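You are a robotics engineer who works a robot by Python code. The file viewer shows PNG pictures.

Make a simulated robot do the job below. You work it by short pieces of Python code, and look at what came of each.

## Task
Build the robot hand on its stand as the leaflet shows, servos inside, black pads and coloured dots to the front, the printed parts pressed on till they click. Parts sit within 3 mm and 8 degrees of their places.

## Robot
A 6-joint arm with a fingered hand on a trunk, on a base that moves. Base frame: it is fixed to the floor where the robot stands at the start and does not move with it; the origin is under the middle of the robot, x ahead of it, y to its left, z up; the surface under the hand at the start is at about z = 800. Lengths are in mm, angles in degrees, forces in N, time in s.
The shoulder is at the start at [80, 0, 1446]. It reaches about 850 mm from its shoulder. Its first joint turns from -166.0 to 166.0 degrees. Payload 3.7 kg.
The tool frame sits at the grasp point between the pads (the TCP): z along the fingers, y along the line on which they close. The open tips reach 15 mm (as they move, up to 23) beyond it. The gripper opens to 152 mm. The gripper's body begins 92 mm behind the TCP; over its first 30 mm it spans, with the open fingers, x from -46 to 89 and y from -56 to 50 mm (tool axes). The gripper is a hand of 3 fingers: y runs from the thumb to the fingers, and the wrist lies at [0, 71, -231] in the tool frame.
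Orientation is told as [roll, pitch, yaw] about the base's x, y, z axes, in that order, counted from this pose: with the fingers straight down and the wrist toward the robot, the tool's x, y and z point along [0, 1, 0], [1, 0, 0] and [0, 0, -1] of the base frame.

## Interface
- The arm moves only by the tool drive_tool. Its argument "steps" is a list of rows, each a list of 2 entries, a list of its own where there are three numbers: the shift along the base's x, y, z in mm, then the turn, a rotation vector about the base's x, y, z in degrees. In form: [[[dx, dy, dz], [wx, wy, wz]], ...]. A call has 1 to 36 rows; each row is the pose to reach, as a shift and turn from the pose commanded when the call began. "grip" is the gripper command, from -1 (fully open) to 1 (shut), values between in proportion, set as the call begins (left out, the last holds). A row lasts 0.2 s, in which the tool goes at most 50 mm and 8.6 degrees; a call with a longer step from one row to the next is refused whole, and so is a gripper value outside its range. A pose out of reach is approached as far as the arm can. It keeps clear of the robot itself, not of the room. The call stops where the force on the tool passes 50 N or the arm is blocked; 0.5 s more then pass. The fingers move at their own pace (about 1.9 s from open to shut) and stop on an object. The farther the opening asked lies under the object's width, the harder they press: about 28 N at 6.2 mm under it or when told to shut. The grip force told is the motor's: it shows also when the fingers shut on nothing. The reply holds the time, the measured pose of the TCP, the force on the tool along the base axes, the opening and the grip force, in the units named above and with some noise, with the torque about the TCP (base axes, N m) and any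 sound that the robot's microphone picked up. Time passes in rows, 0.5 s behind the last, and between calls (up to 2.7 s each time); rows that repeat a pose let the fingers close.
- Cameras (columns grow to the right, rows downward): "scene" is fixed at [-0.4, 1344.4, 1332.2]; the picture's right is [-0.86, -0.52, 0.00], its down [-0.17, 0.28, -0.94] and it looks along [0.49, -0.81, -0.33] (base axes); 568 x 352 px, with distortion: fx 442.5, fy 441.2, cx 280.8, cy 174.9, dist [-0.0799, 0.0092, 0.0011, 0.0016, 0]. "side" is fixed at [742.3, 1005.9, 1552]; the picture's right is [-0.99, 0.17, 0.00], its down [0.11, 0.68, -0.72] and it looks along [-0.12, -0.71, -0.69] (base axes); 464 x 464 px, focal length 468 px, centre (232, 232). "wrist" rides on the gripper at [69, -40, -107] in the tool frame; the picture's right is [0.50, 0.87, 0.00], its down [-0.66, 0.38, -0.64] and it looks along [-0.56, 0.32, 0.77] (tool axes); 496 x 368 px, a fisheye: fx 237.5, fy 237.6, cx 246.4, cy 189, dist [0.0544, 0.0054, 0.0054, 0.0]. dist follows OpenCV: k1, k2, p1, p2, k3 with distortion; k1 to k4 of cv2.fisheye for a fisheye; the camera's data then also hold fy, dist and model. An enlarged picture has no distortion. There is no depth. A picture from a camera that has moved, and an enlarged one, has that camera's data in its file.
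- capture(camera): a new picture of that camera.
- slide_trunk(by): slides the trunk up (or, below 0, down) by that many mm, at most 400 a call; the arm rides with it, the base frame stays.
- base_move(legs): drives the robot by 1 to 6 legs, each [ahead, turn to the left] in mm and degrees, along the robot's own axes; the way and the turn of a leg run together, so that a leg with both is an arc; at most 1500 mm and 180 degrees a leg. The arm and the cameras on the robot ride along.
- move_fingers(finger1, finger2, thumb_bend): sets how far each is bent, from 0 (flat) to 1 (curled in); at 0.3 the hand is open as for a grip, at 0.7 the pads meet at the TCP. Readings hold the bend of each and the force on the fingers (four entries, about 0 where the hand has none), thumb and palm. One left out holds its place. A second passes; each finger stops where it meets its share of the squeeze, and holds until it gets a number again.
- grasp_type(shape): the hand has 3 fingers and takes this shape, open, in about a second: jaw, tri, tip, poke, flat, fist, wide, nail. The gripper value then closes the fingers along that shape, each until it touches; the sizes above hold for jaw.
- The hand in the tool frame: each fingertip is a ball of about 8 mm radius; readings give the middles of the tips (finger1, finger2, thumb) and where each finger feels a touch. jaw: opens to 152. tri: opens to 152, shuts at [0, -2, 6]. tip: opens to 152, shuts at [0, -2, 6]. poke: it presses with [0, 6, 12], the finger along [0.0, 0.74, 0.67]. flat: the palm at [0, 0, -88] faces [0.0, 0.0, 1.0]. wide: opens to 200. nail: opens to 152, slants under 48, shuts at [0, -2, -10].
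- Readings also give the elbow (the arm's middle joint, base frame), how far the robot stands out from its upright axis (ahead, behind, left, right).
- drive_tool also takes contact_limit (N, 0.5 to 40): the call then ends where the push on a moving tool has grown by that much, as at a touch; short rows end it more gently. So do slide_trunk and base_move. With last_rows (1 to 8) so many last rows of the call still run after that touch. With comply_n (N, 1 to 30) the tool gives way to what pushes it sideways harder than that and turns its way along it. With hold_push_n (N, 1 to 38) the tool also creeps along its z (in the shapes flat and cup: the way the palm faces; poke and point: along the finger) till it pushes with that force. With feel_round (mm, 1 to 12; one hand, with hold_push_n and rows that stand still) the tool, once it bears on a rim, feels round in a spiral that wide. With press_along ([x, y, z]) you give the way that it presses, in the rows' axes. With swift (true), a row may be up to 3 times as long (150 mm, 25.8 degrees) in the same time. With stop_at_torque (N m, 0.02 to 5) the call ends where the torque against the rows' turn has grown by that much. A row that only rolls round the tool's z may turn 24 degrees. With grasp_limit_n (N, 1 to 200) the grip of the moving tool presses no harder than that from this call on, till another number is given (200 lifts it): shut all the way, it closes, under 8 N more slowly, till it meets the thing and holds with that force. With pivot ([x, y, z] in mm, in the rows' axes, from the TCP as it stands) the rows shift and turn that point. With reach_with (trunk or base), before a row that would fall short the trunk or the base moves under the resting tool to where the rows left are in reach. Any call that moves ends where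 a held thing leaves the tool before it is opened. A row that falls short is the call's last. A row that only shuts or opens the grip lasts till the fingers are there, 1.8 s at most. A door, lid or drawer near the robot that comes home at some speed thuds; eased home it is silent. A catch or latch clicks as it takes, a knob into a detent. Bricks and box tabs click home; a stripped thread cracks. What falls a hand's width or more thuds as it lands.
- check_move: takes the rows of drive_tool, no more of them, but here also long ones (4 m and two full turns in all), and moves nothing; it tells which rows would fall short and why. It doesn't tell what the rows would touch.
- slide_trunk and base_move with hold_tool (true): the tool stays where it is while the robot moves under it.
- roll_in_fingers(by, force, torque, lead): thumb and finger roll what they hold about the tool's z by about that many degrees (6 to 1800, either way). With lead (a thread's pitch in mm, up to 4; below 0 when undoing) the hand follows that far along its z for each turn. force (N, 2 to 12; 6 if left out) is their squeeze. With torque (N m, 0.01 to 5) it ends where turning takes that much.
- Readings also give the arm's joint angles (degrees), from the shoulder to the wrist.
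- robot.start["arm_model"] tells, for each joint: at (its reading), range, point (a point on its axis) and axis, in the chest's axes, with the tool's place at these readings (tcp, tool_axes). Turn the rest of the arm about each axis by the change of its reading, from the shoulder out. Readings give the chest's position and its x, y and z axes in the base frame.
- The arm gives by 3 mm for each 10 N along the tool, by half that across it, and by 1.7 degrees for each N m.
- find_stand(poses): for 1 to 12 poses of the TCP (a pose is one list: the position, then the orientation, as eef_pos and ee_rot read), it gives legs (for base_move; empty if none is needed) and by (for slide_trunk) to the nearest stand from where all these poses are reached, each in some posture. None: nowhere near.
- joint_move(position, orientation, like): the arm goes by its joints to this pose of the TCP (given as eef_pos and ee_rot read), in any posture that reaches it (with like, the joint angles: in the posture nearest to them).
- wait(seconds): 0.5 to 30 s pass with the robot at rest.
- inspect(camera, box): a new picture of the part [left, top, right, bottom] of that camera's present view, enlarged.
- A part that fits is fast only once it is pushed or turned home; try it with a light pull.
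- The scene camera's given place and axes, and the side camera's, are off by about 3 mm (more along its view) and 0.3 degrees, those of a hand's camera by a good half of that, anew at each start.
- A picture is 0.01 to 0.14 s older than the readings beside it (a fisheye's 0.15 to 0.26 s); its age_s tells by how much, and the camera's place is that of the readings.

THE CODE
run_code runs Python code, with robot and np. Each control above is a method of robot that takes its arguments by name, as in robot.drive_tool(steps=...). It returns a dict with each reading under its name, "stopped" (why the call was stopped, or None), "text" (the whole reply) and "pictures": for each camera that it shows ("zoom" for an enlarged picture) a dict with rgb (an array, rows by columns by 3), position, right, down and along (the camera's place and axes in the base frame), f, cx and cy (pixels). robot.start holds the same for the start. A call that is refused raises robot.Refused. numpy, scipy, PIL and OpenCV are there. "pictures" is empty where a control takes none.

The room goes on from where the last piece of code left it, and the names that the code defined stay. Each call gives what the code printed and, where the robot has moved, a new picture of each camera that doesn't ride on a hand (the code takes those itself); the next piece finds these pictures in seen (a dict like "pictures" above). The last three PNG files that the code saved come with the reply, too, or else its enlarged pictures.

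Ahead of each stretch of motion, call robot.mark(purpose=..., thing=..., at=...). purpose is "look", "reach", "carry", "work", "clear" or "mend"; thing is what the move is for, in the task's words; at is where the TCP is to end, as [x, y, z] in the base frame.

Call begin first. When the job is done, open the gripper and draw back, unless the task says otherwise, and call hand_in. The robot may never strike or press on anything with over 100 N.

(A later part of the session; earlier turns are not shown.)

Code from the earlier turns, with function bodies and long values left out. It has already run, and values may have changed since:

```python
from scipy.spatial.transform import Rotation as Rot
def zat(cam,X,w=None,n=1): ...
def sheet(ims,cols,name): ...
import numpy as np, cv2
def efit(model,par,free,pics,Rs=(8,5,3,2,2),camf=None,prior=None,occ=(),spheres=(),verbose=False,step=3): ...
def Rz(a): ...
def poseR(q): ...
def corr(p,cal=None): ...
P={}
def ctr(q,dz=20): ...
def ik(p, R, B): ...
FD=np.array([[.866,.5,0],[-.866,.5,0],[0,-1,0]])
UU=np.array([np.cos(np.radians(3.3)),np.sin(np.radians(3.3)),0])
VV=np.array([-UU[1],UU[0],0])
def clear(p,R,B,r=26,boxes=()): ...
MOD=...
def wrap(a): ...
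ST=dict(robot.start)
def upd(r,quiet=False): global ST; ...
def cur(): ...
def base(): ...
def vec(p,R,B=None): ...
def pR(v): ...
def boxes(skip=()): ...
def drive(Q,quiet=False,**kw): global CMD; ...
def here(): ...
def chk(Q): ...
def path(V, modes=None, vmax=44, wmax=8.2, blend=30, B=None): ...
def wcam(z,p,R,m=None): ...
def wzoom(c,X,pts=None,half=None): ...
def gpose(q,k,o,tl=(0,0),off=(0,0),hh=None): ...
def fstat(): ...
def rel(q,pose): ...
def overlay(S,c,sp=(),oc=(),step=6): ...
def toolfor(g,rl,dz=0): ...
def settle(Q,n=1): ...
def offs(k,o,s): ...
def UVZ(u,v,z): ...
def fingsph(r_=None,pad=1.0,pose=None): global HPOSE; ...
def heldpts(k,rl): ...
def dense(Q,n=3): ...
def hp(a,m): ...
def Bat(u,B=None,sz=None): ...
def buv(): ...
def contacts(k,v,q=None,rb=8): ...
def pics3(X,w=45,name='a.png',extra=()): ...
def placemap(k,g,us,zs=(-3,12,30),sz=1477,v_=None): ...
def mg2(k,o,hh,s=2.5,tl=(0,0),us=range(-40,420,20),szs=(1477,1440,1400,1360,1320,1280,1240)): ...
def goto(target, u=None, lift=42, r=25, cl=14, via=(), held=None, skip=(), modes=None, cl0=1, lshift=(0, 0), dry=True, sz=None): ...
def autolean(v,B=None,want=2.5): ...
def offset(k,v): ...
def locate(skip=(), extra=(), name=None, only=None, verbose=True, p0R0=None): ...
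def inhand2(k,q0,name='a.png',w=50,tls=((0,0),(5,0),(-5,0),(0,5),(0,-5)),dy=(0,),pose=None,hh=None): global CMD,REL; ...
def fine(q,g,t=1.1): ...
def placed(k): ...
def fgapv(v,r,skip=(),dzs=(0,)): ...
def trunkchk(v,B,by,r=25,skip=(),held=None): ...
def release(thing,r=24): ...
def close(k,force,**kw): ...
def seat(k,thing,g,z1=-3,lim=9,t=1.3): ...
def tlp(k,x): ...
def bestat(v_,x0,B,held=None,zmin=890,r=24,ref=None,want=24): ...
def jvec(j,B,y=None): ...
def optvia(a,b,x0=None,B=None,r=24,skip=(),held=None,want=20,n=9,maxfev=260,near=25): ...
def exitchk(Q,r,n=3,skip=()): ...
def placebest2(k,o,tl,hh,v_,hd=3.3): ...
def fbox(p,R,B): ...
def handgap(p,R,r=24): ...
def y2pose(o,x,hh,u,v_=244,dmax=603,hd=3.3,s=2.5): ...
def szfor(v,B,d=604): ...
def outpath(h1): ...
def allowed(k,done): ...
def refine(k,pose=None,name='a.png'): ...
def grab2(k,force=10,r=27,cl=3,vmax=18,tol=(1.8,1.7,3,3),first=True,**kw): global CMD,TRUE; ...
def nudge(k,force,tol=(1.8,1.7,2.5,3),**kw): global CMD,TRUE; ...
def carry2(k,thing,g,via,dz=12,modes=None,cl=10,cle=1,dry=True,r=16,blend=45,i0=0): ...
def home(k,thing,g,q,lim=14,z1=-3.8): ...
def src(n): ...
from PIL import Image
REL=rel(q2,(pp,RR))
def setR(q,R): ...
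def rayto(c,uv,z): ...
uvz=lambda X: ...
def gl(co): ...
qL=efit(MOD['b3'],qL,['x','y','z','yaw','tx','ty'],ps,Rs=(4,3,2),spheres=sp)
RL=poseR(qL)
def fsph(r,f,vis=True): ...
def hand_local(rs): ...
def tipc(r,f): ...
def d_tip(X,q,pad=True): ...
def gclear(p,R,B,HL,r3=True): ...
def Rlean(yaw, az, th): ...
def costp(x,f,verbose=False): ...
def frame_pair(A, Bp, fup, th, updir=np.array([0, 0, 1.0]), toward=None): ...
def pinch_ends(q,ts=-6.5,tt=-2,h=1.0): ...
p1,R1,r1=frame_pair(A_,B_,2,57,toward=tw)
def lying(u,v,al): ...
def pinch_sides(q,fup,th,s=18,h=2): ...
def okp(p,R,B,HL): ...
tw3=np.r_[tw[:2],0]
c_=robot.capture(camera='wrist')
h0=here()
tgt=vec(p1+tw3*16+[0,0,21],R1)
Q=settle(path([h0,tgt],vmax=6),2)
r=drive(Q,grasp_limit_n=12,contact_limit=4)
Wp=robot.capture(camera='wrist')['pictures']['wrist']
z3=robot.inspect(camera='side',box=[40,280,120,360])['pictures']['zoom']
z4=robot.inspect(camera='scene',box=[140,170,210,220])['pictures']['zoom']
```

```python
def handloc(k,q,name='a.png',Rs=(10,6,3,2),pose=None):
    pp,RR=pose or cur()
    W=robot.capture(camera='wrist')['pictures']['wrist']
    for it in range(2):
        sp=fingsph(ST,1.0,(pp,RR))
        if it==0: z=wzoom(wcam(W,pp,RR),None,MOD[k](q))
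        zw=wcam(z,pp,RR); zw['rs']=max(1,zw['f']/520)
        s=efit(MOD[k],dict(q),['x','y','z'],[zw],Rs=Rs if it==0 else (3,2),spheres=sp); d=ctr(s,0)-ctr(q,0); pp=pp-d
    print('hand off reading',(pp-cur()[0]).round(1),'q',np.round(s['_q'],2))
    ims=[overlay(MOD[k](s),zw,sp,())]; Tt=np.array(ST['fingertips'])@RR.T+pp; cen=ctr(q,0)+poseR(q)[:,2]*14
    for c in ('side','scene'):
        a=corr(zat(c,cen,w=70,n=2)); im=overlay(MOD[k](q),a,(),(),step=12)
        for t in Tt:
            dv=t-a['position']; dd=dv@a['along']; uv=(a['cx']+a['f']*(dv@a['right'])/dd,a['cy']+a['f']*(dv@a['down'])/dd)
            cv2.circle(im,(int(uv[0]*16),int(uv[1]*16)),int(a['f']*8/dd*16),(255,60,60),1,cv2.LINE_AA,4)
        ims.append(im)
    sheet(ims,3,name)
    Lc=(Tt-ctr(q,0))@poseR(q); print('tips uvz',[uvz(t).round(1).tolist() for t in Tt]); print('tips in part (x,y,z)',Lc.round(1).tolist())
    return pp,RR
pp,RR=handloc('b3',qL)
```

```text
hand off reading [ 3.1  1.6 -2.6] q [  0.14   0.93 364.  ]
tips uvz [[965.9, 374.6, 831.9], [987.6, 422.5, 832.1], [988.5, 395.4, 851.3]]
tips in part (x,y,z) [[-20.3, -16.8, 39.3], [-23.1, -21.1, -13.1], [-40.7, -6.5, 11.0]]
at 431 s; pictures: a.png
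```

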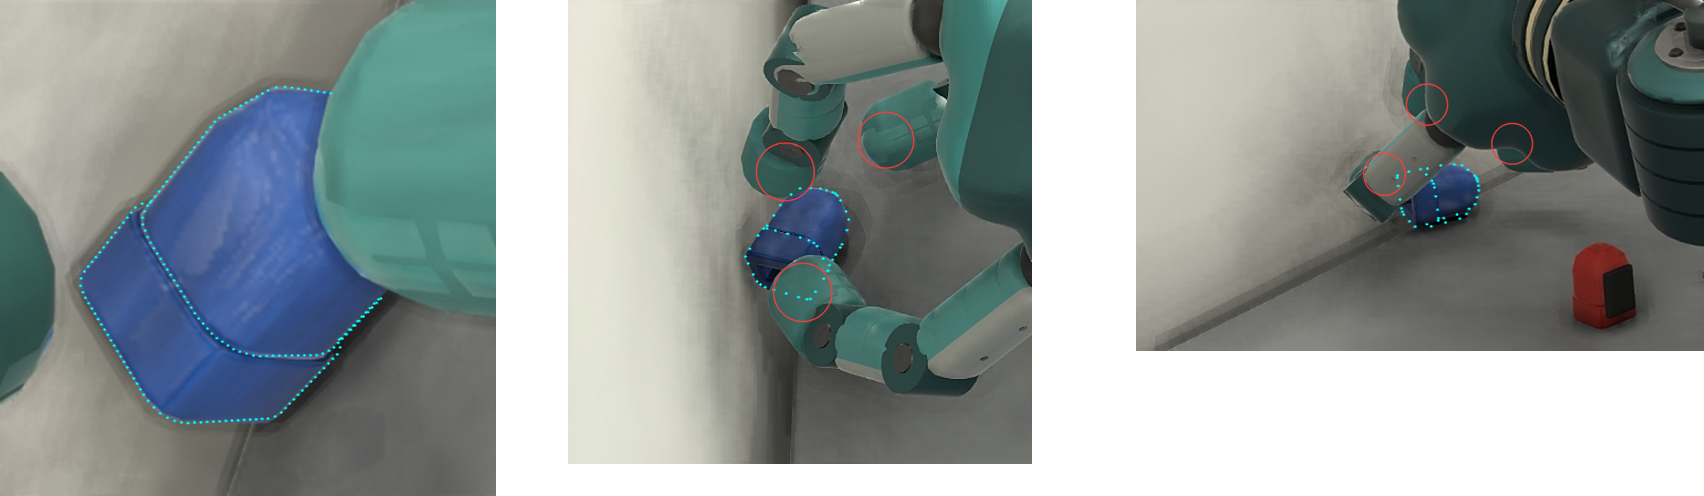

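```python
CMD=TRUE=(pp,RR)
r=robot.move_fingers(finger1=0.592,finger2=0.598,thumb_bend=0.715); upd(r,True); fstat()
A_,B_,tw=pinch_ends(qL,ts=-6.3,tt=-1.2,h=2.0); p1,R1,r1=frame_pair(A_,B_,2,58,toward=tw); tw3=np.r_[tw[:2],0]
RS=[np.array(t)@d for t,d in zip(ST['fingertips'],FD)]; print(r1,RS); HLo=hand_local(RS)
h0=here(); tgt=vec(p1+tw3*3+[0,0,4.5],R1); tgt[3]=h0[3]+wrap(tgt[3]-h0[3])
ok=True
for v_ in np.linspace(h0,tgt,6):
    o,k,Hs=gclear(*pR(v_),base(),HLo); gp=(d_tip(Hs[:,:3],qL)-Hs[:,3]).min(); print({a:round(float(b),1) for a,b in o.items()},'b3',round(gp,1)); ok&=gp>0.5
if ok:
    r=drive(settle(path([h0,tgt],vmax=5),2),contact_limit=2.5,grasp_limit_n=3.5); fstat()
    pp,RR=handloc('b3',qL)
```

```text
tips [[26.2, 14.7, 6.6], [-25.4, 13.8, 6.4], [0.7, -6.8, 5.6]] r [30.  28.9  6.8] ff [0.0, 0.0, 0.1, 0.0, 0.1, 0.0] bend [0.59, 0.59, 0.71] {}
25.57348887682974 [np.float64(30.0392), np.float64(28.8964), np.float64(6.8)]
{'mg': 27.8, 'leaf': 36.3, 'wall': 15.0, 'walltip': 11.2, 'table': 20.9, 'tabletip': 21.6, 'r3': 34.9} b3 13.6
{'mg': 25.6, 'leaf': 33.6, 'wall': 13.3, 'walltip': 9.3, 'table': 17.6, 'tabletip': 18.3, 'r3': 31.3} b3 10.7
{'mg': 23.3, 'leaf': 30.9, 'wall': 11.5, 'walltip': 7.5, 'table': 14.4, 'tabletip': 15.0, 'r3': 27.6} b3 8.3
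{'mg': 20.9, 'leaf': 28.2, 'wall': 9.8, 'walltip': 5.7, 'table': 11.0, 'tabletip': 11.7, 'r3': 23.9} b3 5.9
{'mg': 18.6, 'leaf': 25.6, 'wall': 8.1, 'walltip': 3.9, 'table': 7.7, 'tabletip': 8.3, 'r3': 20.3} b3 3.5
{'mg': 16.2, 'leaf': 23.1, 'wall': 6.3, 'walltip': 2.0, 'table': 4.3, 'tabletip': 5.0, 'r3': 16.6} b3 2.1
t=433.8 pos=[961.3, 443.3, 830.8] rot=[0.0, 58.0, 160.3] F=[-0.1, 0.5, 0.1] T=[0.02, 0.02, 0.01] w=18.4 gf=0.1 stop=None {'mean force': [0.11, 0.38, -0.43], "joints allow a turn about the tool's z of": [30.0, -40.0]}
tips [[26.2, 14.7, 6.6], [-25.4, 13.8, 6.4], [-0.3, -6.7, 5.2]] r [30.  28.9  6.7] ff [0.0, 0.0, 0.1, 0.0, 0.0, 0.2] bend [0.59, 0.59, 0.71] {}
hand off reading [ 2.9  2.2 -1. ] q [  0.16   0.89 433.  ]
tips uvz [[976.0, 366.0, 813.8], [996.4, 413.3, 814.7], [995.7, 386.4, 832.7]]
tips in part (x,y,z) [[-1.8, -4.5, 41.1], [-5.1, -9.6, -10.2], [-21.6, 3.5, 14.5]]
at 434 s; pictures: scene, side, a.png
```

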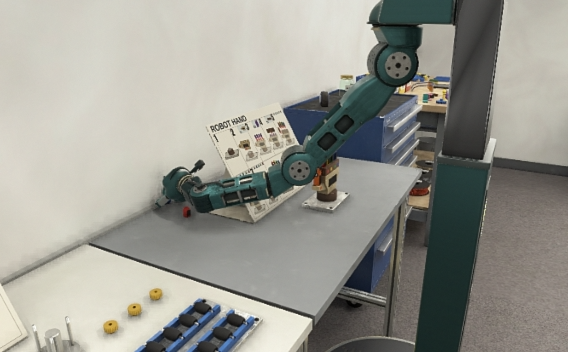

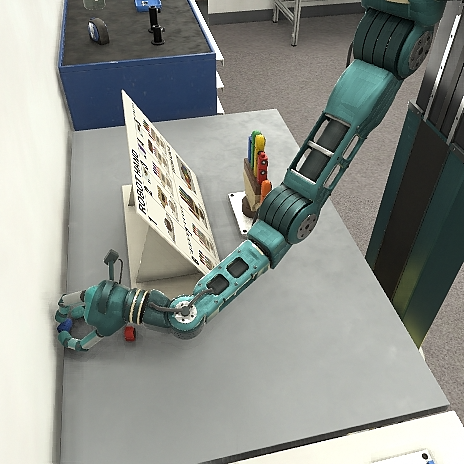

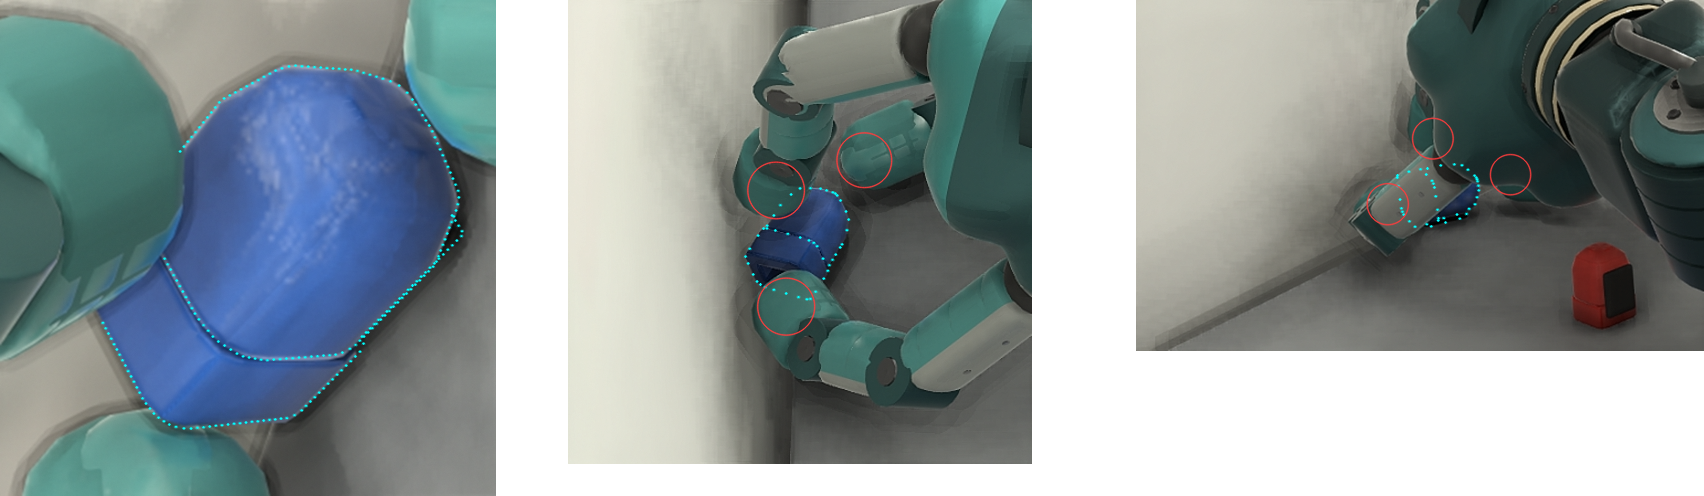

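```python
CMD=TRUE=(pp,RR); h0=here(); ax_=np.r_[RL[:2,2],0]; ax_/=np.linalg.norm(ax_)
tgt=h0+np.r_[-tw3*2.8+ax_*0.6+[0,0,-3.0],0,0,0]
r=drive(settle(path([h0,tgt],vmax=2.2),2),contact_limit=2); fstat()
pp,RR=handloc('b3',qL)
```

```text
t=435.2 pos=[963.7, 441.5, 829.7] rot=[0.0, 58.0, 160.3] F=[-0.4, 0.4, 0.3] T=[-0.02, -0.03, -0.01] w=18.4 gf=0.0 stop=None {'mean force': [0.39, 0.01, 0.12], "joints allow a turn about the tool's z of": [20.0, -40.0]}
tips [[26.2, 14.7, 6.6], [-25.4, 13.8, 6.4], [-0.3, -6.7, 5.2]] r [30.  28.9  6.7] ff [0.0, 0.1, 0.0, 0.0, 0.1, 0.0] bend [0.59, 0.59, 0.71] {}
hand off reading [ 3.   2.7 -2.3] q [  0.23   0.92 411.  ]
tips uvz [[978.4, 364.6, 811.4], [998.9, 412.0, 812.3], [998.1, 385.0, 830.3]]
tips in part (x,y,z) [[0.7, -1.8, 41.0], [-2.6, -6.9, -10.3], [-19.1, 6.2, 14.4]]
at 435 s; pictures: scene, side, a.png
```

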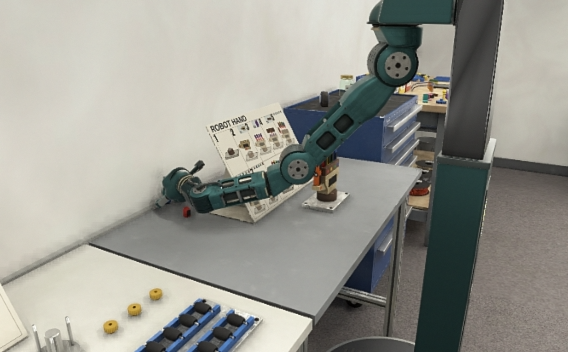

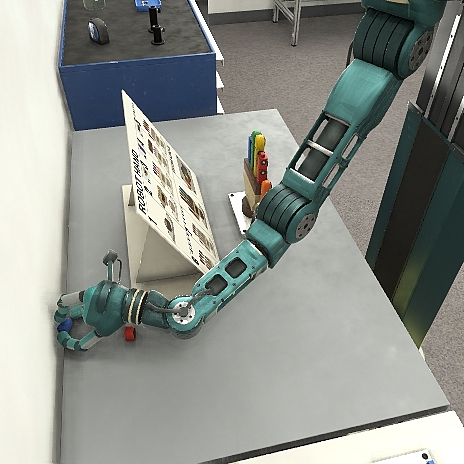

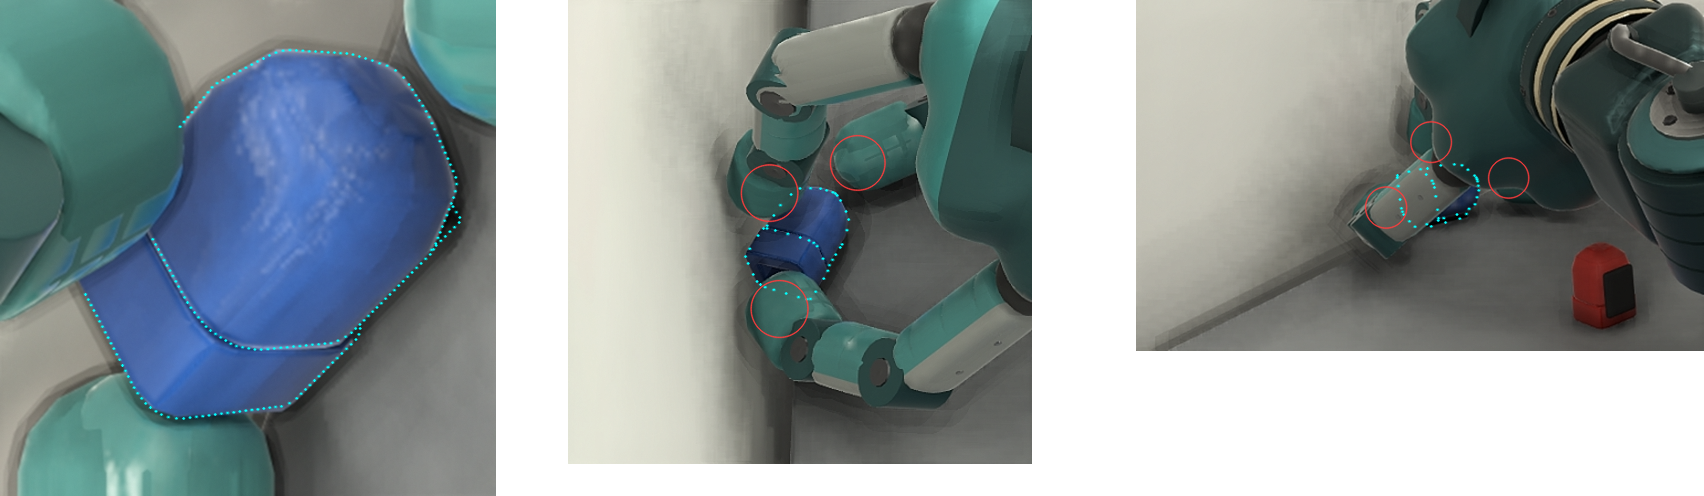

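```python
CMD=TRUE=(pp,RR)
r=robot.move_fingers(finger1=0.637,finger2=0.626); upd(r,True); fstat()
for i in range(3):
    if min(ST['finger forces'][:2])>2: break
    r=robot.wait(seconds=0.8); upd(r,True); fstat()
def inhandL(k,q0,name='a.png',Rs=(8,5,3,2),pose=None,cams=('side','scene'),prior=None,w=50):
    global REL
    pp,RR=pose or TRUE; W=robot.capture(camera='wrist')['pictures']['wrist']; sp=fingsph(ST,1,(pp,RR))
    zw=wcam(wzoom(wcam(W,pp,RR),None,MOD[k](q0)),pp,RR); zw['rs']=max(1,zw['f']/520); zw['w']=0.5
    cen=ctr(q0,0)+poseR(q0)[:,2]*14; ps=[zw]+[corr(zat(c,cen,w=w,n=2)) for c in cams]
    for c in ps[1:]: c['rs']=c['f']/3500
    q=efit(MOD[k],dict(q0),['x','y','z','yaw','tx','ty'],ps,Rs=Rs,spheres=sp,prior=prior)
    rv=Rot.from_matrix(poseR(q0).T@poseR(q)).as_rotvec(degrees=True); print('moved',(ctr(q,0)-ctr(q0,0)).round(1),'turned (part axes)',rv.round(1),'q',np.round(q['_q'],2))
    Tt=np.array(ST['fingertips'])@RR.T+pp; print('tips in part',((Tt-ctr(q,0))@poseR(q)).round(1).tolist()); REL=rel(q,(pp,RR))
    sheet([overlay(MOD[k](q),a,sp,()) for a in ps],3,name); return q
q=inhandL('b3',qL,cams=('side',))
```

```text
tips [[21.7, 13.7, 7.1], [-21.5, 12.4, 5.8], [-0.3, -6.7, 5.2]] r [25.6 24.8  6.7] ff [0.4, 0.6, 0.0, 0.1, 0.0, 0.0] bend [0.61, 0.62, 0.71] {'touch': [[14.4, 12.0, 9.1], [-13.2, 12.1, 5.4], None]}
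tips [[19.9, 11.5, 7.2], [-21.5, 12.7, 6.8], [-0.3, -6.7, 5.2]] r [23.  25.   6.7] ff [1.6, 1.7, 0.1, 0.0, 0.1, 0.1] bend [0.62, 0.61, 0.71] {'touch': [[13.8, 11.2, 8.3], [-14.0, 11.9, 7.8], None]}
tips [[19.9, 11.5, 7.2], [-21.5, 12.7, 6.8], [-0.3, -6.7, 5.2]] r [23.  25.   6.7] ff [1.5, 1.8, 0.1, 0.1, 0.0, 0.0] bend [0.62, 0.61, 0.71] {'touch': [[13.9, 11.0, 8.9], [-14.3, 12.6, 6.6], None]}
tips [[19.9, 11.5, 7.2], [-21.5, 12.7, 6.8], [-0.3, -6.7, 5.2]] r [23.  25.   6.7] ff [1.5, 1.8, 0.0, 0.0, 0.0, 0.1] bend [0.62, 0.61, 0.71] {'touch': [[13.9, 10.7, 9.4], [-14.3, 11.4, 7.0], None]}
moved [-0.5 -1.8  0.1] turned (part axes) [-4.9 -2.6  0.6] q [  0.18   0.92 458.  ]
tips in part [[-0.4, -3.3, 32.6], [-3.5, -5.1, -8.6], [-18.4, 5.0, 13.9]]
at 439 s; pictures: scene, side, a.png
```

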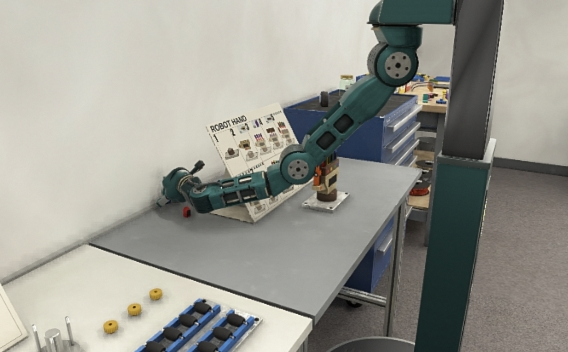

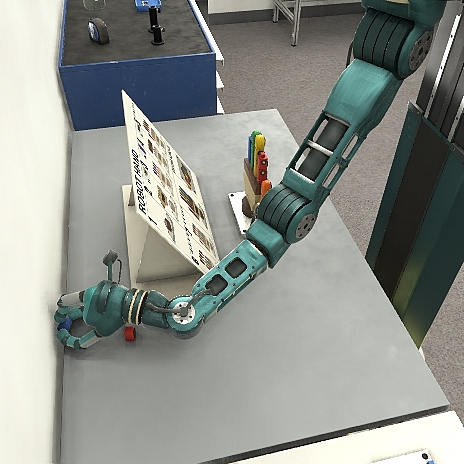

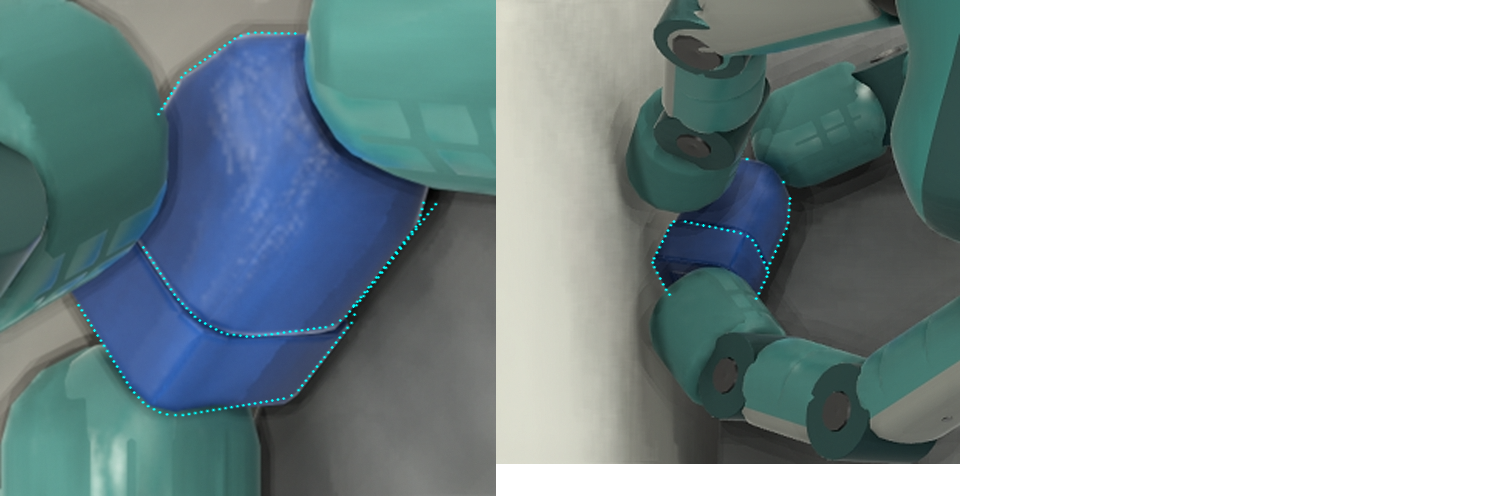

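```python
h0=here(); RS=[np.array(t)@d for t,d in zip(ST['fingertips'],FD)]; HLo=hand_local(RS)
dirv=UU*np.cos(np.radians(135))+VV*np.sin(np.radians(135))
V=[h0,h0+np.r_[tw3*8+[0,0,5],0,0,0],h0+np.r_[tw3*8+dirv*22+[0,0,12],0,0,0]]
Q=settle(path(V,vmax=9,blend=5),2)
for v_ in Q[:-2]: print({a:round(float(b),1) for a,b in gclear(*pR(v_),base(),HLo)[0].items()})
r=drive(Q); fstat()
pp,RR=pR(here()); q0=dict(q); X=pp+RR@REL[0]; q0=setR(dict(q,x=X[0],y=X[1],z=X[2]),RR@REL[1]); TRUE=(pp,RR)
q=inhandL('b3',q0,cams=('side',))
```

```text
{'mg': 15.4, 'leaf': 24.1, 'wall': 7.7, 'walltip': 3.4, 'table': 4.2, 'tabletip': 5.6, 'r3': 15.2}
{'mg': 19.8, 'leaf': 28.9, 'wall': 13.4, 'walltip': 9.1, 'table': 7.7, 'tabletip': 9.1, 'r3': 18.7}
{'mg': 22.7, 'leaf': 34.6, 'wall': 18.8, 'walltip': 14.5, 'table': 10.2, 'tabletip': 11.5, 'r3': 21.2}
{'mg': 25.1, 'leaf': 39.6, 'wall': 23.3, 'walltip': 19.0, 'table': 12.2, 'tabletip': 13.6, 'r3': 23.3}
{'mg': 26.5, 'leaf': 40.7, 'wall': 26.0, 'walltip': 21.7, 'table': 13.4, 'tabletip': 14.8, 'r3': 24.7}
{'mg': 27.1, 'leaf': 40.3, 'wall': 27.0, 'walltip': 22.7, 'table': 13.9, 'tabletip': 15.2, 'r3': 25.1}
t=440.5 pos=[940.0, 460.6, 841.6] rot=[0.0, 58.0, 160.3] F=[-0.7, -0.1, -0.3] T=[0.0, 0.01, -0.02] w=12.1 gf=1.6 stop=None {'mean force': [-0.27, -0.18, -0.12], 'touch': [[14.3, 10.0, 9.1], [-14.0, 12.2, 7.1], None], "joints allow a turn about the tool's z of": [50.0, -40.0]}
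tips [[19.9, 11.5, 7.2], [-21.5, 12.7, 6.8], [-0.3, -6.7, 5.2]] r [23.  25.   6.7] ff [1.5, 1.6, 0.0, 0.0, 0.1, 0.0] bend [0.62, 0.61, 0.71] {'touch': [[14.3, 10.0, 9.1], [-14.0, 12.2, 7.1], None]}
moved [ 0.2  0.3 -0.6] turned (part axes) [-0.4 -0.1 -1.1] q [  0.18   0.93 462.  ]
tips in part [[-0.8, -3.6, 33.0], [-4.0, -5.2, -8.3], [-19.0, 4.4, 14.4]]
at 441 s; pictures: scene, side, a.png
```

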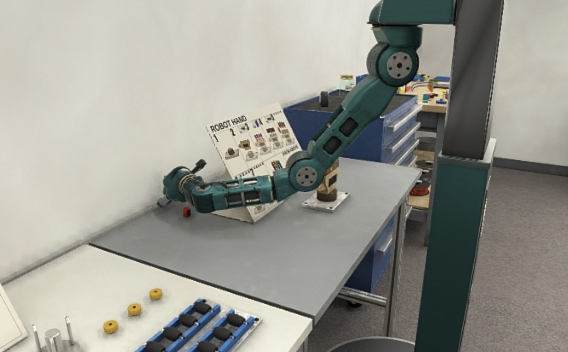

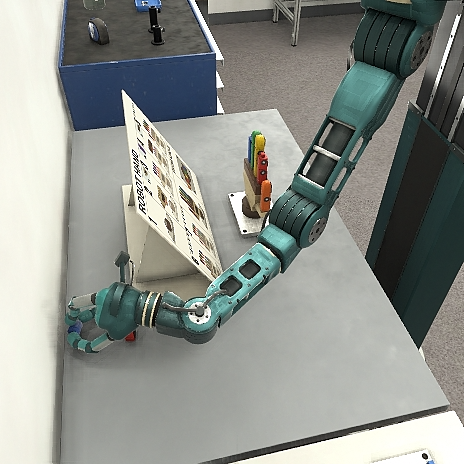

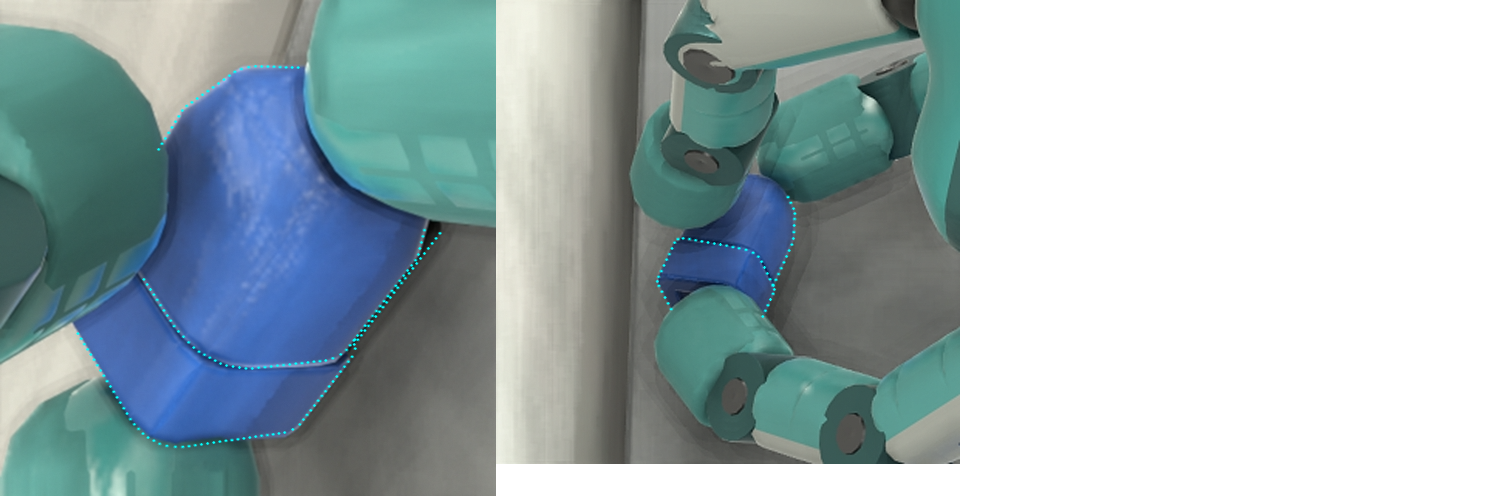

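```python
B=base(); print(buv()); RELp=REL
for (u,v) in ((760,560),(730,540),(730,580),(700,540),(700,580),(670,560),(670,600)):
    row=[]
    for al in range(225,265,8):
        q_=lying(u,v,al); p,R=toolfor(q_,RELp); m1=okp(p,R,B,HLo); j1=ik(p,R,B)['j']
        p,R,r_=pinch_sides(q_,2,57); m2=okp(p,R,B,hand_local([24,24,12])); j2=ik(p,R,B)['j']
        row.append('%d:%3d %3d j5 %d j6 %d'%(al,m1,m2,j2[3],j2[4]))
    print((u,v),' | '.join(row))
q_=lying(700,560,241); print(ik(*toolfor(q_,RELp),B)['j'].round(), ik(*pinch_sides(q_,2,57)[:2],B)['j'].round(), ik(*cur(),B)['j'].round())
Image.new('RGB',(8,8)).save('d.png')
```

```text
u 276.6 v 245.0 hd 2.8 sz 1239.6
(760, 560) 225:-49   8 j5 94 j6 -12 | 233:  3  29 j5 93 j6 -26 | 241: 29   9 j5 94 j6 -39 | 249: 29 -11 j5 95 j6 -51 | 257: 29 -32 j5 96 j6 -62
(730, 540) 225:  1   9 j5 94 j6 -12 | 233: 19  29 j5 93 j6 -27 | 241: 29  24 j5 93 j6 -41 | 249: 29   7 j5 94 j6 -53 | 257: 29  -9 j5 95 j6 -64
(730, 580) 225:-59  -5 j5 98 j6 -5 | 233: -7  23 j5 93 j6 -19 | 241: 29  29 j5 93 j6 -33 | 249: 29  20 j5 94 j6 -46 | 257: 29  -2 j5 95 j6 -58
(700, 540) 225:  0   0 j5 99 j6 -8 | 233: 13  29 j5 94 j6 -24 | 241: 28  29 j5 93 j6 -38 | 249: 29  24 j5 94 j6 -51 | 257: 29  15 j5 94 j6 -63
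(700, 580) 225:-41 -13 j5 136 j6 -1 | 233:  8  16 j5 93 j6 -16 | 241: 23  29 j5 93 j6 -30 | 249: 29  29 j5 93 j6 -44 | 257: 29  22 j5 94 j6 -56
(670, 560) 225: -8 -12 j5 -150 j6 -1 | 233:  4  15 j5 96 j6 -15 | 241: 18  29 j5 93 j6 -31 | 249: 29  29 j5 93 j6 -45 | 257: 29  29 j5 94 j6 -57
(670, 600) 225:-59   0 j5 -97 j6 -7 | 233: -9   0 j5 96 j6 -8 | 241: 15  29 j5 93 j6 -23 | 249: 29  29 j5 93 j6 -37 | 257: 29  29 j5 94 j6 -50
[ -73.   27.   59.  -96. -102.  -81.] [-26.  -8. 104.  93. -35.  91.] [ -33.   32.   51. -104.  -57.  -77.]
at 441 s; pictures: d.png
```

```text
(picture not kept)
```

```python
def rolled(q_,rho):
    Rq=poseR(q_); c=ctr(q_,0)+Rq@[-2,-4.3,0]; R=Rq@Rz(rho); X=c-R@[-2,-4.3,0]; return setR(dict(q_,x=X[0],y=X[1],z=X[2]),R)
tl_=lambda R: round(np.degrees(np.arccos(-R[2,2])))
print([tl_(toolfor(rolled(lying(700,560,240),rho),RELp)[1]) for rho in (-20,0,20)])
for (u,v) in ((780,560),(740,520),(740,570),(700,520),(700,570),(660,540),(660,590)):
    print((u,v))
    for rho in (0,-10,-20):
        row=[]
        for al in range(180,235,8):
            q_=lying(u,v,al); p,R=toolfor(rolled(q_,rho),RELp); k1=ik(p,R,B); m1=okp(p,R,B,HLo)
            p,R,r_=pinch_sides(q_,2,57); m2=okp(p,R,B,hand_local([24,24,12])); j2=ik(p,R,B)['j']
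            row.append('%d:%3d(%d)'%(al,m1,k1['j'][4]) if rho else '%d:%3d(%d) g%d[%d,%d]'%(al,m1,k1['j'][4],m2,j2[3],j2[4]))
        print('  ',rho,' | '.join(row))
Image.new('RGB',(8,8)).save('d.png')
```

```text
[37, 57, 77]
(780, 560)
   0 180:-328(-142) g29[-96,-59] | 188:-289(-136) g29[-95,-48] | 196:-245(-130) g29[-94,-36] | 204:-199(-124) g29[-94,-22] | 212:-149(-118) g1[-97,-8] | 220:-97(-112) g-4[100,-5] | 228:-44(-106) g23[94,-19]
   -10 180:-269(-137) | 188:-231(-132) | 196:-190(-126) | 204:-144(-120) | 212:-97(-113) | 220:-47(-107) | 228:  4(-101)
   -20 180:-206(-132) | 188:-171(-126) | 196:-132(-121) | 204:-90(-114) | 212:-46(-108) | 220:  0(-101) | 228: 31(-99)
(740, 520)
   0 180:-229(-142) g29[-95,-61] | 188:-191(-136) g29[-94,-50] | 196:-149(-131) g29[-93,-37] | 204:-104(-125) g25[-93,-23] | 212:-56(-119) g0[-97,-7] | 220: -7(-114) g0[97,-8] | 228: 14(-107) g10[93,-23]
   -10 180:-168(-137) | 188:-131(-132) | 196:-91(-126) | 204:-47(-120) | 212: -1(-114) | 220:  7(-111) | 228: 20(-104)
   -20 180:-103(-131) | 188:-69(-126) | 196:-31(-120) | 204: -6(-118) | 212:  0(-114) | 220: 10(-109) | 228: 23(-103)
(740, 570)
   0 180:-301(-145) g29[-96,-65] | 188:-265(-139) g29[-95,-54] | 196:-224(-133) g29[-94,-43] | 204:-180(-128) g29[-93,-30] | 212:-132(-122) g15[-93,-15] | 220:-82(-116) g-13[-123,-1] | 228:-30(-110) g11[93,-13]
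   -10 180:-241(-140) | 188:-206(-134) | 196:-166(-129) | 204:-123(-123) | 212:-78(-117) | 220:-29(-111) | 228: 17(-106)
   -20 180:-176(-134) | 188:-143(-129) | 196:-106(-123) | 204:-67(-118) | 212:-24(-111) | 220: 11(-109) | 228: 21(-104)
(700, 520)
   0 180:-189(-144) g29[-95,-68] | 188:-154(-139) g29[-94,-57] | 196:-115(-134) g29[-93,-45] | 204:-72(-128) g29[-94,-30] | 212:-27(-123) g13[-97,-14] | 220: -6(-118) g-10[130,-2] | 228:  6(-111) g19[95,-19]
   -10 180:-126(-139) | 188:-92(-134) | 196:-54(-129) | 204:-17(-123) | 212:-12(-121) | 220: -1(-115) | 228: 11(-109)
   -20 180:-59(-133) | 188:-27(-128) | 196:-23(-126) | 204:-19(-124) | 212: -9(-119) | 220:  1(-114) | 228: 13(-108)
(700, 570)
   0 180:-263(-147) g29[-96,-71] | 188:-229(-142) g29[-95,-61] | 196:-191(-136) g29[-94,-49] | 204:-150(-131) g29[-93,-37] | 212:-104(-125) g29[-93,-22] | 220:-57(-119) g-1[-97,-7] | 228: -7(-113) g0[96,-8]
   -10 180:-201(-142) | 188:-169(-137) | 196:-132(-131) | 204:-91(-126) | 212:-47(-120) | 220: -1(-114) | 228:  8(-110)
   -20 180:-135(-136) | 188:-104(-131) | 196:-70(-126) | 204:-32(-120) | 212: -5(-117) | 220:  0(-114) | 228: 11(-109)
(660, 540)
   0 180:-183(-148) g29[-95,-76] | 188:-151(-143) g29[-94,-66] | 196:-115(-138) g29[-94,-55] | 204:-76(-133) g29[-94,-42] | 212:-33(-127) g29[-95,-27] | 220:-16(-123) g4[-104,-10] | 228: -4(-117) g0[108,-8]
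   -10 180:-119(-142) | 188:-88(-138) | 196:-53(-133) | 204:-25(-127) | 212:-21(-125) | 220:-11(-120) | 228:  0(-114)
   -20 180:-50(-136) | 188:-34(-132) | 196:-33(-131) | 204:-28(-129) | 212:-19(-124) | 220: -9(-119) | 228:  2(-113)
(660, 590)
   0 180:-260(-150) g29[-96,-78] | 188:-230(-145) g29[-95,-69] | 196:-195(-140) g29[-94,-58] | 204:-156(-135) g29[-93,-46] | 212:-113(-129) g29[-93,-33] | 220:-68(-124) g20[-94,-18] | 228:-20(-118) g-11[-121,-2]
   -10 180:-197(-145) | 188:-168(-140) | 196:-134(-135) | 204:-96(-130) | 212:-55(-124) | 220:-11(-118) | 228: -1(-115)
   -20 180:-129(-139) | 188:-101(-134) | 196:-69(-129) | 204:-34(-124) | 212:-12(-121) | 220: -8(-119) | 228:  1(-114)
at 441 s; pictures: d.png
```

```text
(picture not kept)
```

```python
def ikf(p,R,B):
    k=ik(p,R,B); j=k['j'].copy(); j[3]=wrap(j[3]+180); j[4]=-j[4]; j[5]=wrap(j[5]+180)
    return j,min(164-abs(j[3]),55-j[4],172-abs(j[5]),j[1]+66,124-j[1],147-j[2],j[2]-2,607-k['d'])
def clr(p,R,B,HL):
    o,k,_=gclear(p,R,B,HL); c=clear(p,R,B,20,boxes(('b3','r3')))[1]
    return min(o['leaf'],o['wall'],o['r3'],min(b for a,b in c.items() if a not in('leaf','wall','table')))
for sz in (1240,1290,1340):
    Bi=(*B[:3],sz); print('sz',sz)
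    for (u,v,al) in ((700,560,238),(700,540,236),(680,540,238),(720,540,234),(680,520,236)):
        q_=lying(u,v,al); p,R=toolfor(q_,RELp); m1=okp(p,R,Bi,HLo); p,R,r_=pinch_sides(q_,2,57); j,m=ikf(p,R,Bi); rl=rel(q_,(p,R))
        print('  ',(u,v,al),'release',round(m1),'g2',j.round(),round(m),'cl',round(clr(p,R,Bi,hand_local([24,24,12]))))
    for (u,v) in ((610,450),(630,450),(640,480),(670,480),(680,520)):
        row=[]
        for yw in (180,190,200):
            X=UVZ(u,v,800.1); gq=dict(x=X[0],y=X[1],z=X[2],yaw=yw,tx=0,ty=0); p2,R2=toolfor(gq,rl); k=ik(p2,R2,Bi); k2=ik(p2+[0,0,20],R2,Bi)
            p3,R3=gpose(dict(P['b3'],**gq),'b3',-90,(0,0),offs('b3',-90,4.3),16.5)
            top=max([s for s in range(1200,1480,10) if ik(p3-[0,0,3],R3,Bat(220,B,s)[0])['mg']>5] or [0])
            row.append('%d: mg %d cl %d %s top %d'%(yw,min(k['mg'],k2['mg']),clr(p2,R2,Bi,hand_local([24,24,12])),k['j'][3:].round().astype(int).tolist(),top))
        print('     set',(u,v),' | '.join(row))
Image.new('RGB',(8,8)).save('d.png')
```

```text
sz 1240
   (700, 560, 238) release 20 g2 [-29.  -9. 105. -87.  29. -90.] 26 cl 53
   (700, 540, 236) release 19 g2 [-26. -11. 107. -86.  30. -90.] 25 cl 33
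   (680, 540, 238) release 18 g2 [-26. -13. 109. -86.  32. -91.] 23 cl 39
   (720, 540, 234) release 19 g2 [-26.  -9. 105. -87.  28. -90.] 27 cl 31
   (680, 520, 236) release 16 g2 [-23. -15. 111. -85.  33. -91.] 22 cl 24
     set (610, 450) 180: mg -6 cl -16 [-4, -118, -148] top 1470 | 190: mg -5 cl -16 [-3, -117, -156] top 1470 | 200: mg -4 cl 4 [-2, -116, -163] top 1470
     set (630, 450) 180: mg -5 cl -14 [-4, -116, -149] top 1470 | 190: mg -3 cl -3 [-3, -115, -157] top 1470 | 200: mg -2 cl 12 [-2, -114, -165] top 1470
     set (640, 480) 180: mg -2 cl 0 [-4, -114, -146] top 1440 | 190: mg -1 cl 21 [-3, -112, -154] top 1450 | 200: mg 0 cl 40 [-2, -111, -162] top 1460
     set (670, 480) 180: mg 1 cl 22 [-4, -110, -148] top 1410 | 190: mg 2 cl 27 [-3, -109, -156] top 1420 | 200: mg 3 cl 29 [-2, -108, -164] top 1430
     set (680, 520) 180: mg 5 cl 53 [-4, -106, -144] top 1360 | 190: mg 7 cl 64 [-3, -104, -152] top 1370 | 200: mg 8 cl 68 [-2, -103, -161] top 1390
sz 1290
   (700, 560, 238) release 8 g2 [ -29.   -8.   93.  -68.   32. -111.] 23 cl 53
   (700, 540, 236) release 17 g2 [ -26.  -10.   95.  -69.   32. -111.] 23 cl 33
   (680, 540, 238) release 16 g2 [ -26.  -12.   97.  -69.   34. -110.] 21 cl 39
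   (720, 540, 234) release 2 g2 [ -26.   -8.   93.  -68.   31. -112.] 24 cl 31
   (680, 520, 236) release 14 g2 [ -23.  -14.   99.  -69.   35. -110.] 20 cl 24
     set (610, 450) 180: mg 2 cl -16 [-4, -108, -147] top 1470 | 190: mg 3 cl -16 [-3, -107, -155] top 1470 | 200: mg 4 cl 4 [-2, -106, -163] top 1470
     set (630, 450) 180: mg 4 cl -14 [-4, -107, -148] top 1470 | 190: mg 5 cl -3 [-3, -105, -156] top 1470 | 200: mg 6 cl 12 [-2, -105, -164] top 1470
     set (640, 480) 180: mg 6 cl 0 [-4, -104, -145] top 1440 | 190: mg 8 cl 21 [-3, -103, -154] top 1450 | 200: mg 9 cl 40 [-2, -102, -162] top 1460
     set (670, 480) 180: mg 10 cl 22 [-4, -101, -147] top 1410 | 190: mg 11 cl 27 [-3, -99, -155] top 1420 | 200: mg 8 cl 29 [-2, -98, -164] top 1430
     set (680, 520) 180: mg 14 cl 53 [-4, -97, -143] top 1360 | 190: mg 16 cl 64 [-3, -95, -152] top 1370 | 200: mg 11 cl 68 [-2, -93, -160] top 1390
sz 1340
   (700, 560, 238) release -60 g2 [ -29.   -5.   79.  -54.   37. -129.] 18 cl 53
   (700, 540, 236) release -44 g2 [ -26.   -7.   81.  -54.   38. -128.] 17 cl 33
   (680, 540, 238) release -25 g2 [ -26.   -9.   83.  -56.   39. -127.] 16 cl 39
   (720, 540, 234) release -65 g2 [ -26.   -5.   79.  -53.   37. -130.] 18 cl 31
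   (680, 520, 236) release -9 g2 [ -23.  -12.   85.  -57.   40. -126.] 15 cl 24
     set (610, 450) 180: mg 12 cl -16 [-4, -98, -146] top 1470 | 190: mg 13 cl -16 [-3, -97, -154] top 1470 | 200: mg 9 cl 4 [-2, -96, -162] top 1470
     set (630, 450) 180: mg 14 cl -14 [-4, -96, -148] top 1470 | 190: mg 15 cl -3 [-3, -95, -156] top 1470 | 200: mg 8 cl 12 [-2, -94, -164] top 1470
     set (640, 480) 180: mg 16 cl 0 [-4, -94, -145] top 1440 | 190: mg 18 cl 21 [-3, -93, -153] top 1450 | 200: mg 10 cl 40 [-2, -92, -161] top 1460
     set (670, 480) 180: mg 20 cl 22 [-4, -91, -146] top 1410 | 190: mg 16 cl 27 [-3, -89, -155] top 1420 | 200: mg 8 cl 29 [-2, -88, -163] top 1430
     set (680, 520) 180: mg 24 cl 53 [-4, -86, -143] top 1360 | 190: mg 20 cl 64 [-3, -83, -151] top 1370 | 200: mg 12 cl 68 [-2, -82, -160] top 1390
at 441 s; pictures: d.png
```

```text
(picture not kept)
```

```python
CMD=TRUE; h0=here(); B=base()
def tvec(q_,rl,dz,ref):
    v_=vec(*toolfor(q_,rl,dz)); v_[3]=ref+wrap(v_[3]-ref); return v_
qG=lying(690,540,237)
V=[h0,tvec(lying(905,490,247),RELp,26,h0[3]),tvec(lying(790,535,243),RELp,20,h0[3]),tvec(qG,RELp,6,h0[3])]
Q=settle(path(V,vmax=30,blend=40),2); print(len(Q),chk(Q))
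Hb=heldpts('b3',RELp)
def pathrep(Q,HL,held=None,flip=False,B=None):
    B=B or base(); w={}
    for v_ in dense(np.vstack([here(),Q]),3):
        p,R=pR(v_); o,k,Hs=gclear(p,R,B,HL); c=clear(p,R,B,20,boxes(('b3','r3')))[1]; o['rest']=min(b for a,b in c.items() if a not in('leaf','wall','table'))
        if flip: o['mg']=max(o['mg'],ikf(p,R,B)[1])
        if held is not None:
            X=held[:,:3]@R.T+p; o['h_r3']=np.linalg.norm(X-np.clip(X,ctr(P['r3'],0)-[11,11,0],ctr(P['r3'],0)+[11,11,28]),axis=1).min(); o['h_table']=X[:,2].min()-800.1
        else: o['b3']=(d_tip(Hs[:,:3],P['b3'])-Hs[:,3]).min()
        for a,b in o.items(): w[a]=min(w.get(a,999),round(float(b),1))
    print(w); return w
pathrep(Q,HLo,Hb); print(Q.round()[::2])
Image.new('RGB',(8,8)).save('d.png')
```

```text
15 every row is in reach
{'mg': 9.3, 'leaf': 35.7, 'wall': 27.0, 'walltip': 22.7, 'table': 4.9, 'tabletip': 7.1, 'r3': -5.1, 'rest': 80.9, 'h_r3': 25.1, 'h_table': 7.0}
[[932. 474. 841. 160. -19. -55.]
 [893. 518. 849. 159. -17. -55.]
 [844. 551. 851. 157. -16. -55.]
 [787. 570. 849. 155. -18. -54.]
 [729. 580. 843. 152. -20. -53.]
 [675. 580. 836. 149. -23. -52.]
 [654. 580. 833. 148. -25. -51.]
 [654. 580. 833. 148. -25. -51.]]
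at 441 s; pictures: scene, side, d.png
```

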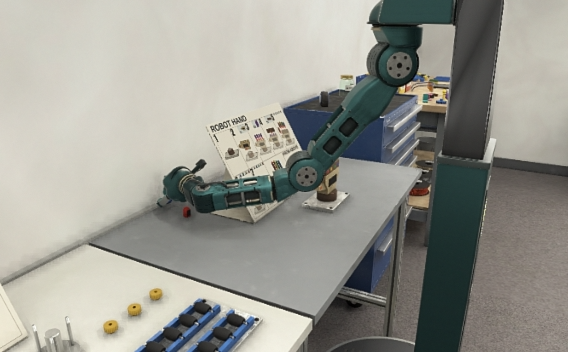

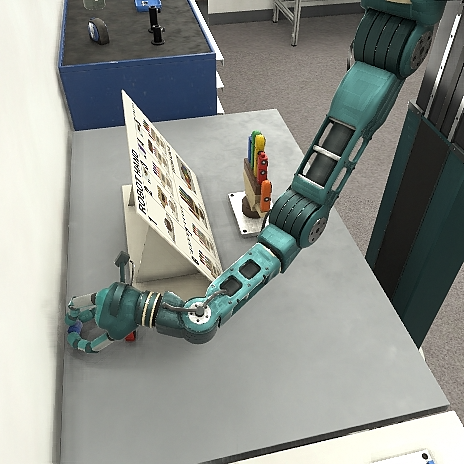

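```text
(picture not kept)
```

```python
V=[h0,tvec(lying(935,460,248),RELp,42,h0[3]),tvec(lying(860,520,247),RELp,48,h0[3]),tvec(lying(760,540,241),RELp,28,h0[3]),tvec(qG,RELp,10,h0[3])]
Q=settle(path(V,vmax=30,blend=35),2); t=chk(Q); print(len(Q),t)
w=pathrep(Q,HLo,Hb)
def seeL(k,q,cams=('side','scene'),Rs=(14,9,5,3,2)):
    # the held part from the wrist camera (place in the hand) and the fixed cameras (place in the room)
    global CMD,TRUE,REL
    pp,RR=cur(); X=pp+RR@REL[0]; q0=setR(dict(q,x=X[0],y=X[1],z=X[2]),RR@REL[1])
    W=robot.capture(camera='wrist')['pictures']['wrist']; sp=fingsph(ST,1,(pp,RR))
    zw=wcam(wzoom(wcam(W,pp,RR),None,MOD[k](q0)),pp,RR); zw['rs']=max(1,zw['f']/520)
    qw=efit(MOD[k],q0,['x','y','z','yaw','tx','ty'],[zw],Rs=(6,4,2.5,2),spheres=sp,prior={a:(q0[a],1.0) for a in 'xyz'})
    print('in hand moved',(ctr(qw,0)-ctr(q0,0)).round(1),Rot.from_matrix(poseR(q0).T@poseR(qw)).as_rotvec(degrees=True).round(1),np.round(qw['_q'],2))
    cen=ctr(qw,0)+poseR(qw)[:,2]*14; ps=[corr(zat(c,cen,w=55,n=2)) for c in cams]
    for c in ps: c['rs']=c['f']/3500
    s=efit(MOD[k],dict(qw),['x','y','z'],ps,Rs=Rs,spheres=sp); d=ctr(s,0)-ctr(qw,0); sp2=fingsph(ST,1,(pp+d,RR))
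    s=efit(MOD[k],s,['x','y','z'],ps,Rs=(3,2),spheres=sp2); d=ctr(s,0)-ctr(qw,0); print('hand off reading',d.round(1),np.round(s['_q'],2))
    ims=[overlay(MOD[k](qw),zw,fingsph(ST,1,(pp,RR)),())]; sp2=fingsph(ST,1,(pp+d,RR)); Tt=np.array(ST['fingertips'])@RR.T+pp+d
    for a in ps:
        im=overlay(MOD[k](s),a,sp2,())
        for t in Tt:
            dv=t-a['position']; dd=dv@a['along']; uv=(a['cx']+a['f']*(dv@a['right'])/dd,a['cy']+a['f']*(dv@a['down'])/dd)
            cv2.circle(im,(int(uv[0]*16),int(uv[1]*16)),int(a['f']*8/dd*16),(255,60,60),1,cv2.LINE_AA,4)
        ims.append(im)
    sheet(ims,3,'a.png'); REL=rel(qw,(pp,RR)); CMD=TRUE=(pp+d,RR)
    print('part centre uvz',uvz(ctr(s,0)+poseR(s)[:,2]*14).round(1),'axes',np.array([uvz(poseR(s)[:,i]) for i in range(3)]).round(2).tolist()); return s
if t.startswith('every') and w['r3']>15 and w['h_r3']>15:
    robot.mark(purpose='mend',thing='blue tip',at=toolfor(qG,RELp)[0].round().tolist())
    r=drive(Q); fstat()
    if not r['stopped']: q=seeL('b3',q)
```

```text
16 every row is in reach
{'mg': 9.4, 'leaf': 40.1, 'wall': 27.0, 'walltip': 22.7, 'table': 8.9, 'tabletip': 11.1, 'r3': 10.3, 'rest': 80.9, 'h_r3': 30.7, 'h_table': 11.0}
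at 441 s; pictures: scene, side
```

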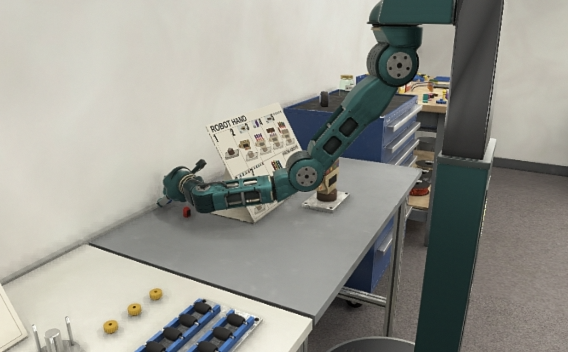

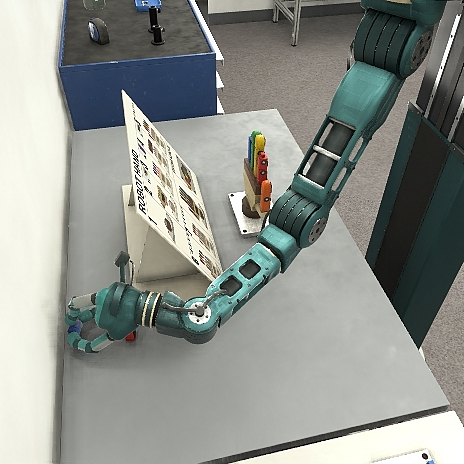

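```python
V=[h0,tvec(lying(945,465,249),RELp,42,h0[3]),tvec(lying(885,540,250),RELp,52,h0[3]),tvec(lying(780,555,243),RELp,34,h0[3]),tvec(qG,RELp,10,h0[3])]
Q=settle(path(V,vmax=32,blend=35),2); t=chk(Q); print(len(Q),t)
w=pathrep(Q,HLo,Hb)
if t.startswith('every') and w['r3']>15 and w['h_r3']>15 and w['mg']>4:
    robot.mark(purpose='mend',thing='blue tip',at=toolfor(qG,RELp)[0].round().tolist())
    r=drive(Q); fstat()
    if not r['stopped']: q=seeL('b3',q)
```

```text
16 every row is in reach
{'mg': 9.4, 'leaf': 40.3, 'wall': 27.0, 'walltip': 22.7, 'table': 8.9, 'tabletip': 11.1, 'r3': 11.6, 'rest': 80.9, 'h_r3': 44.3, 'h_table': 11.0}
at 441 s; pictures: scene, side
```

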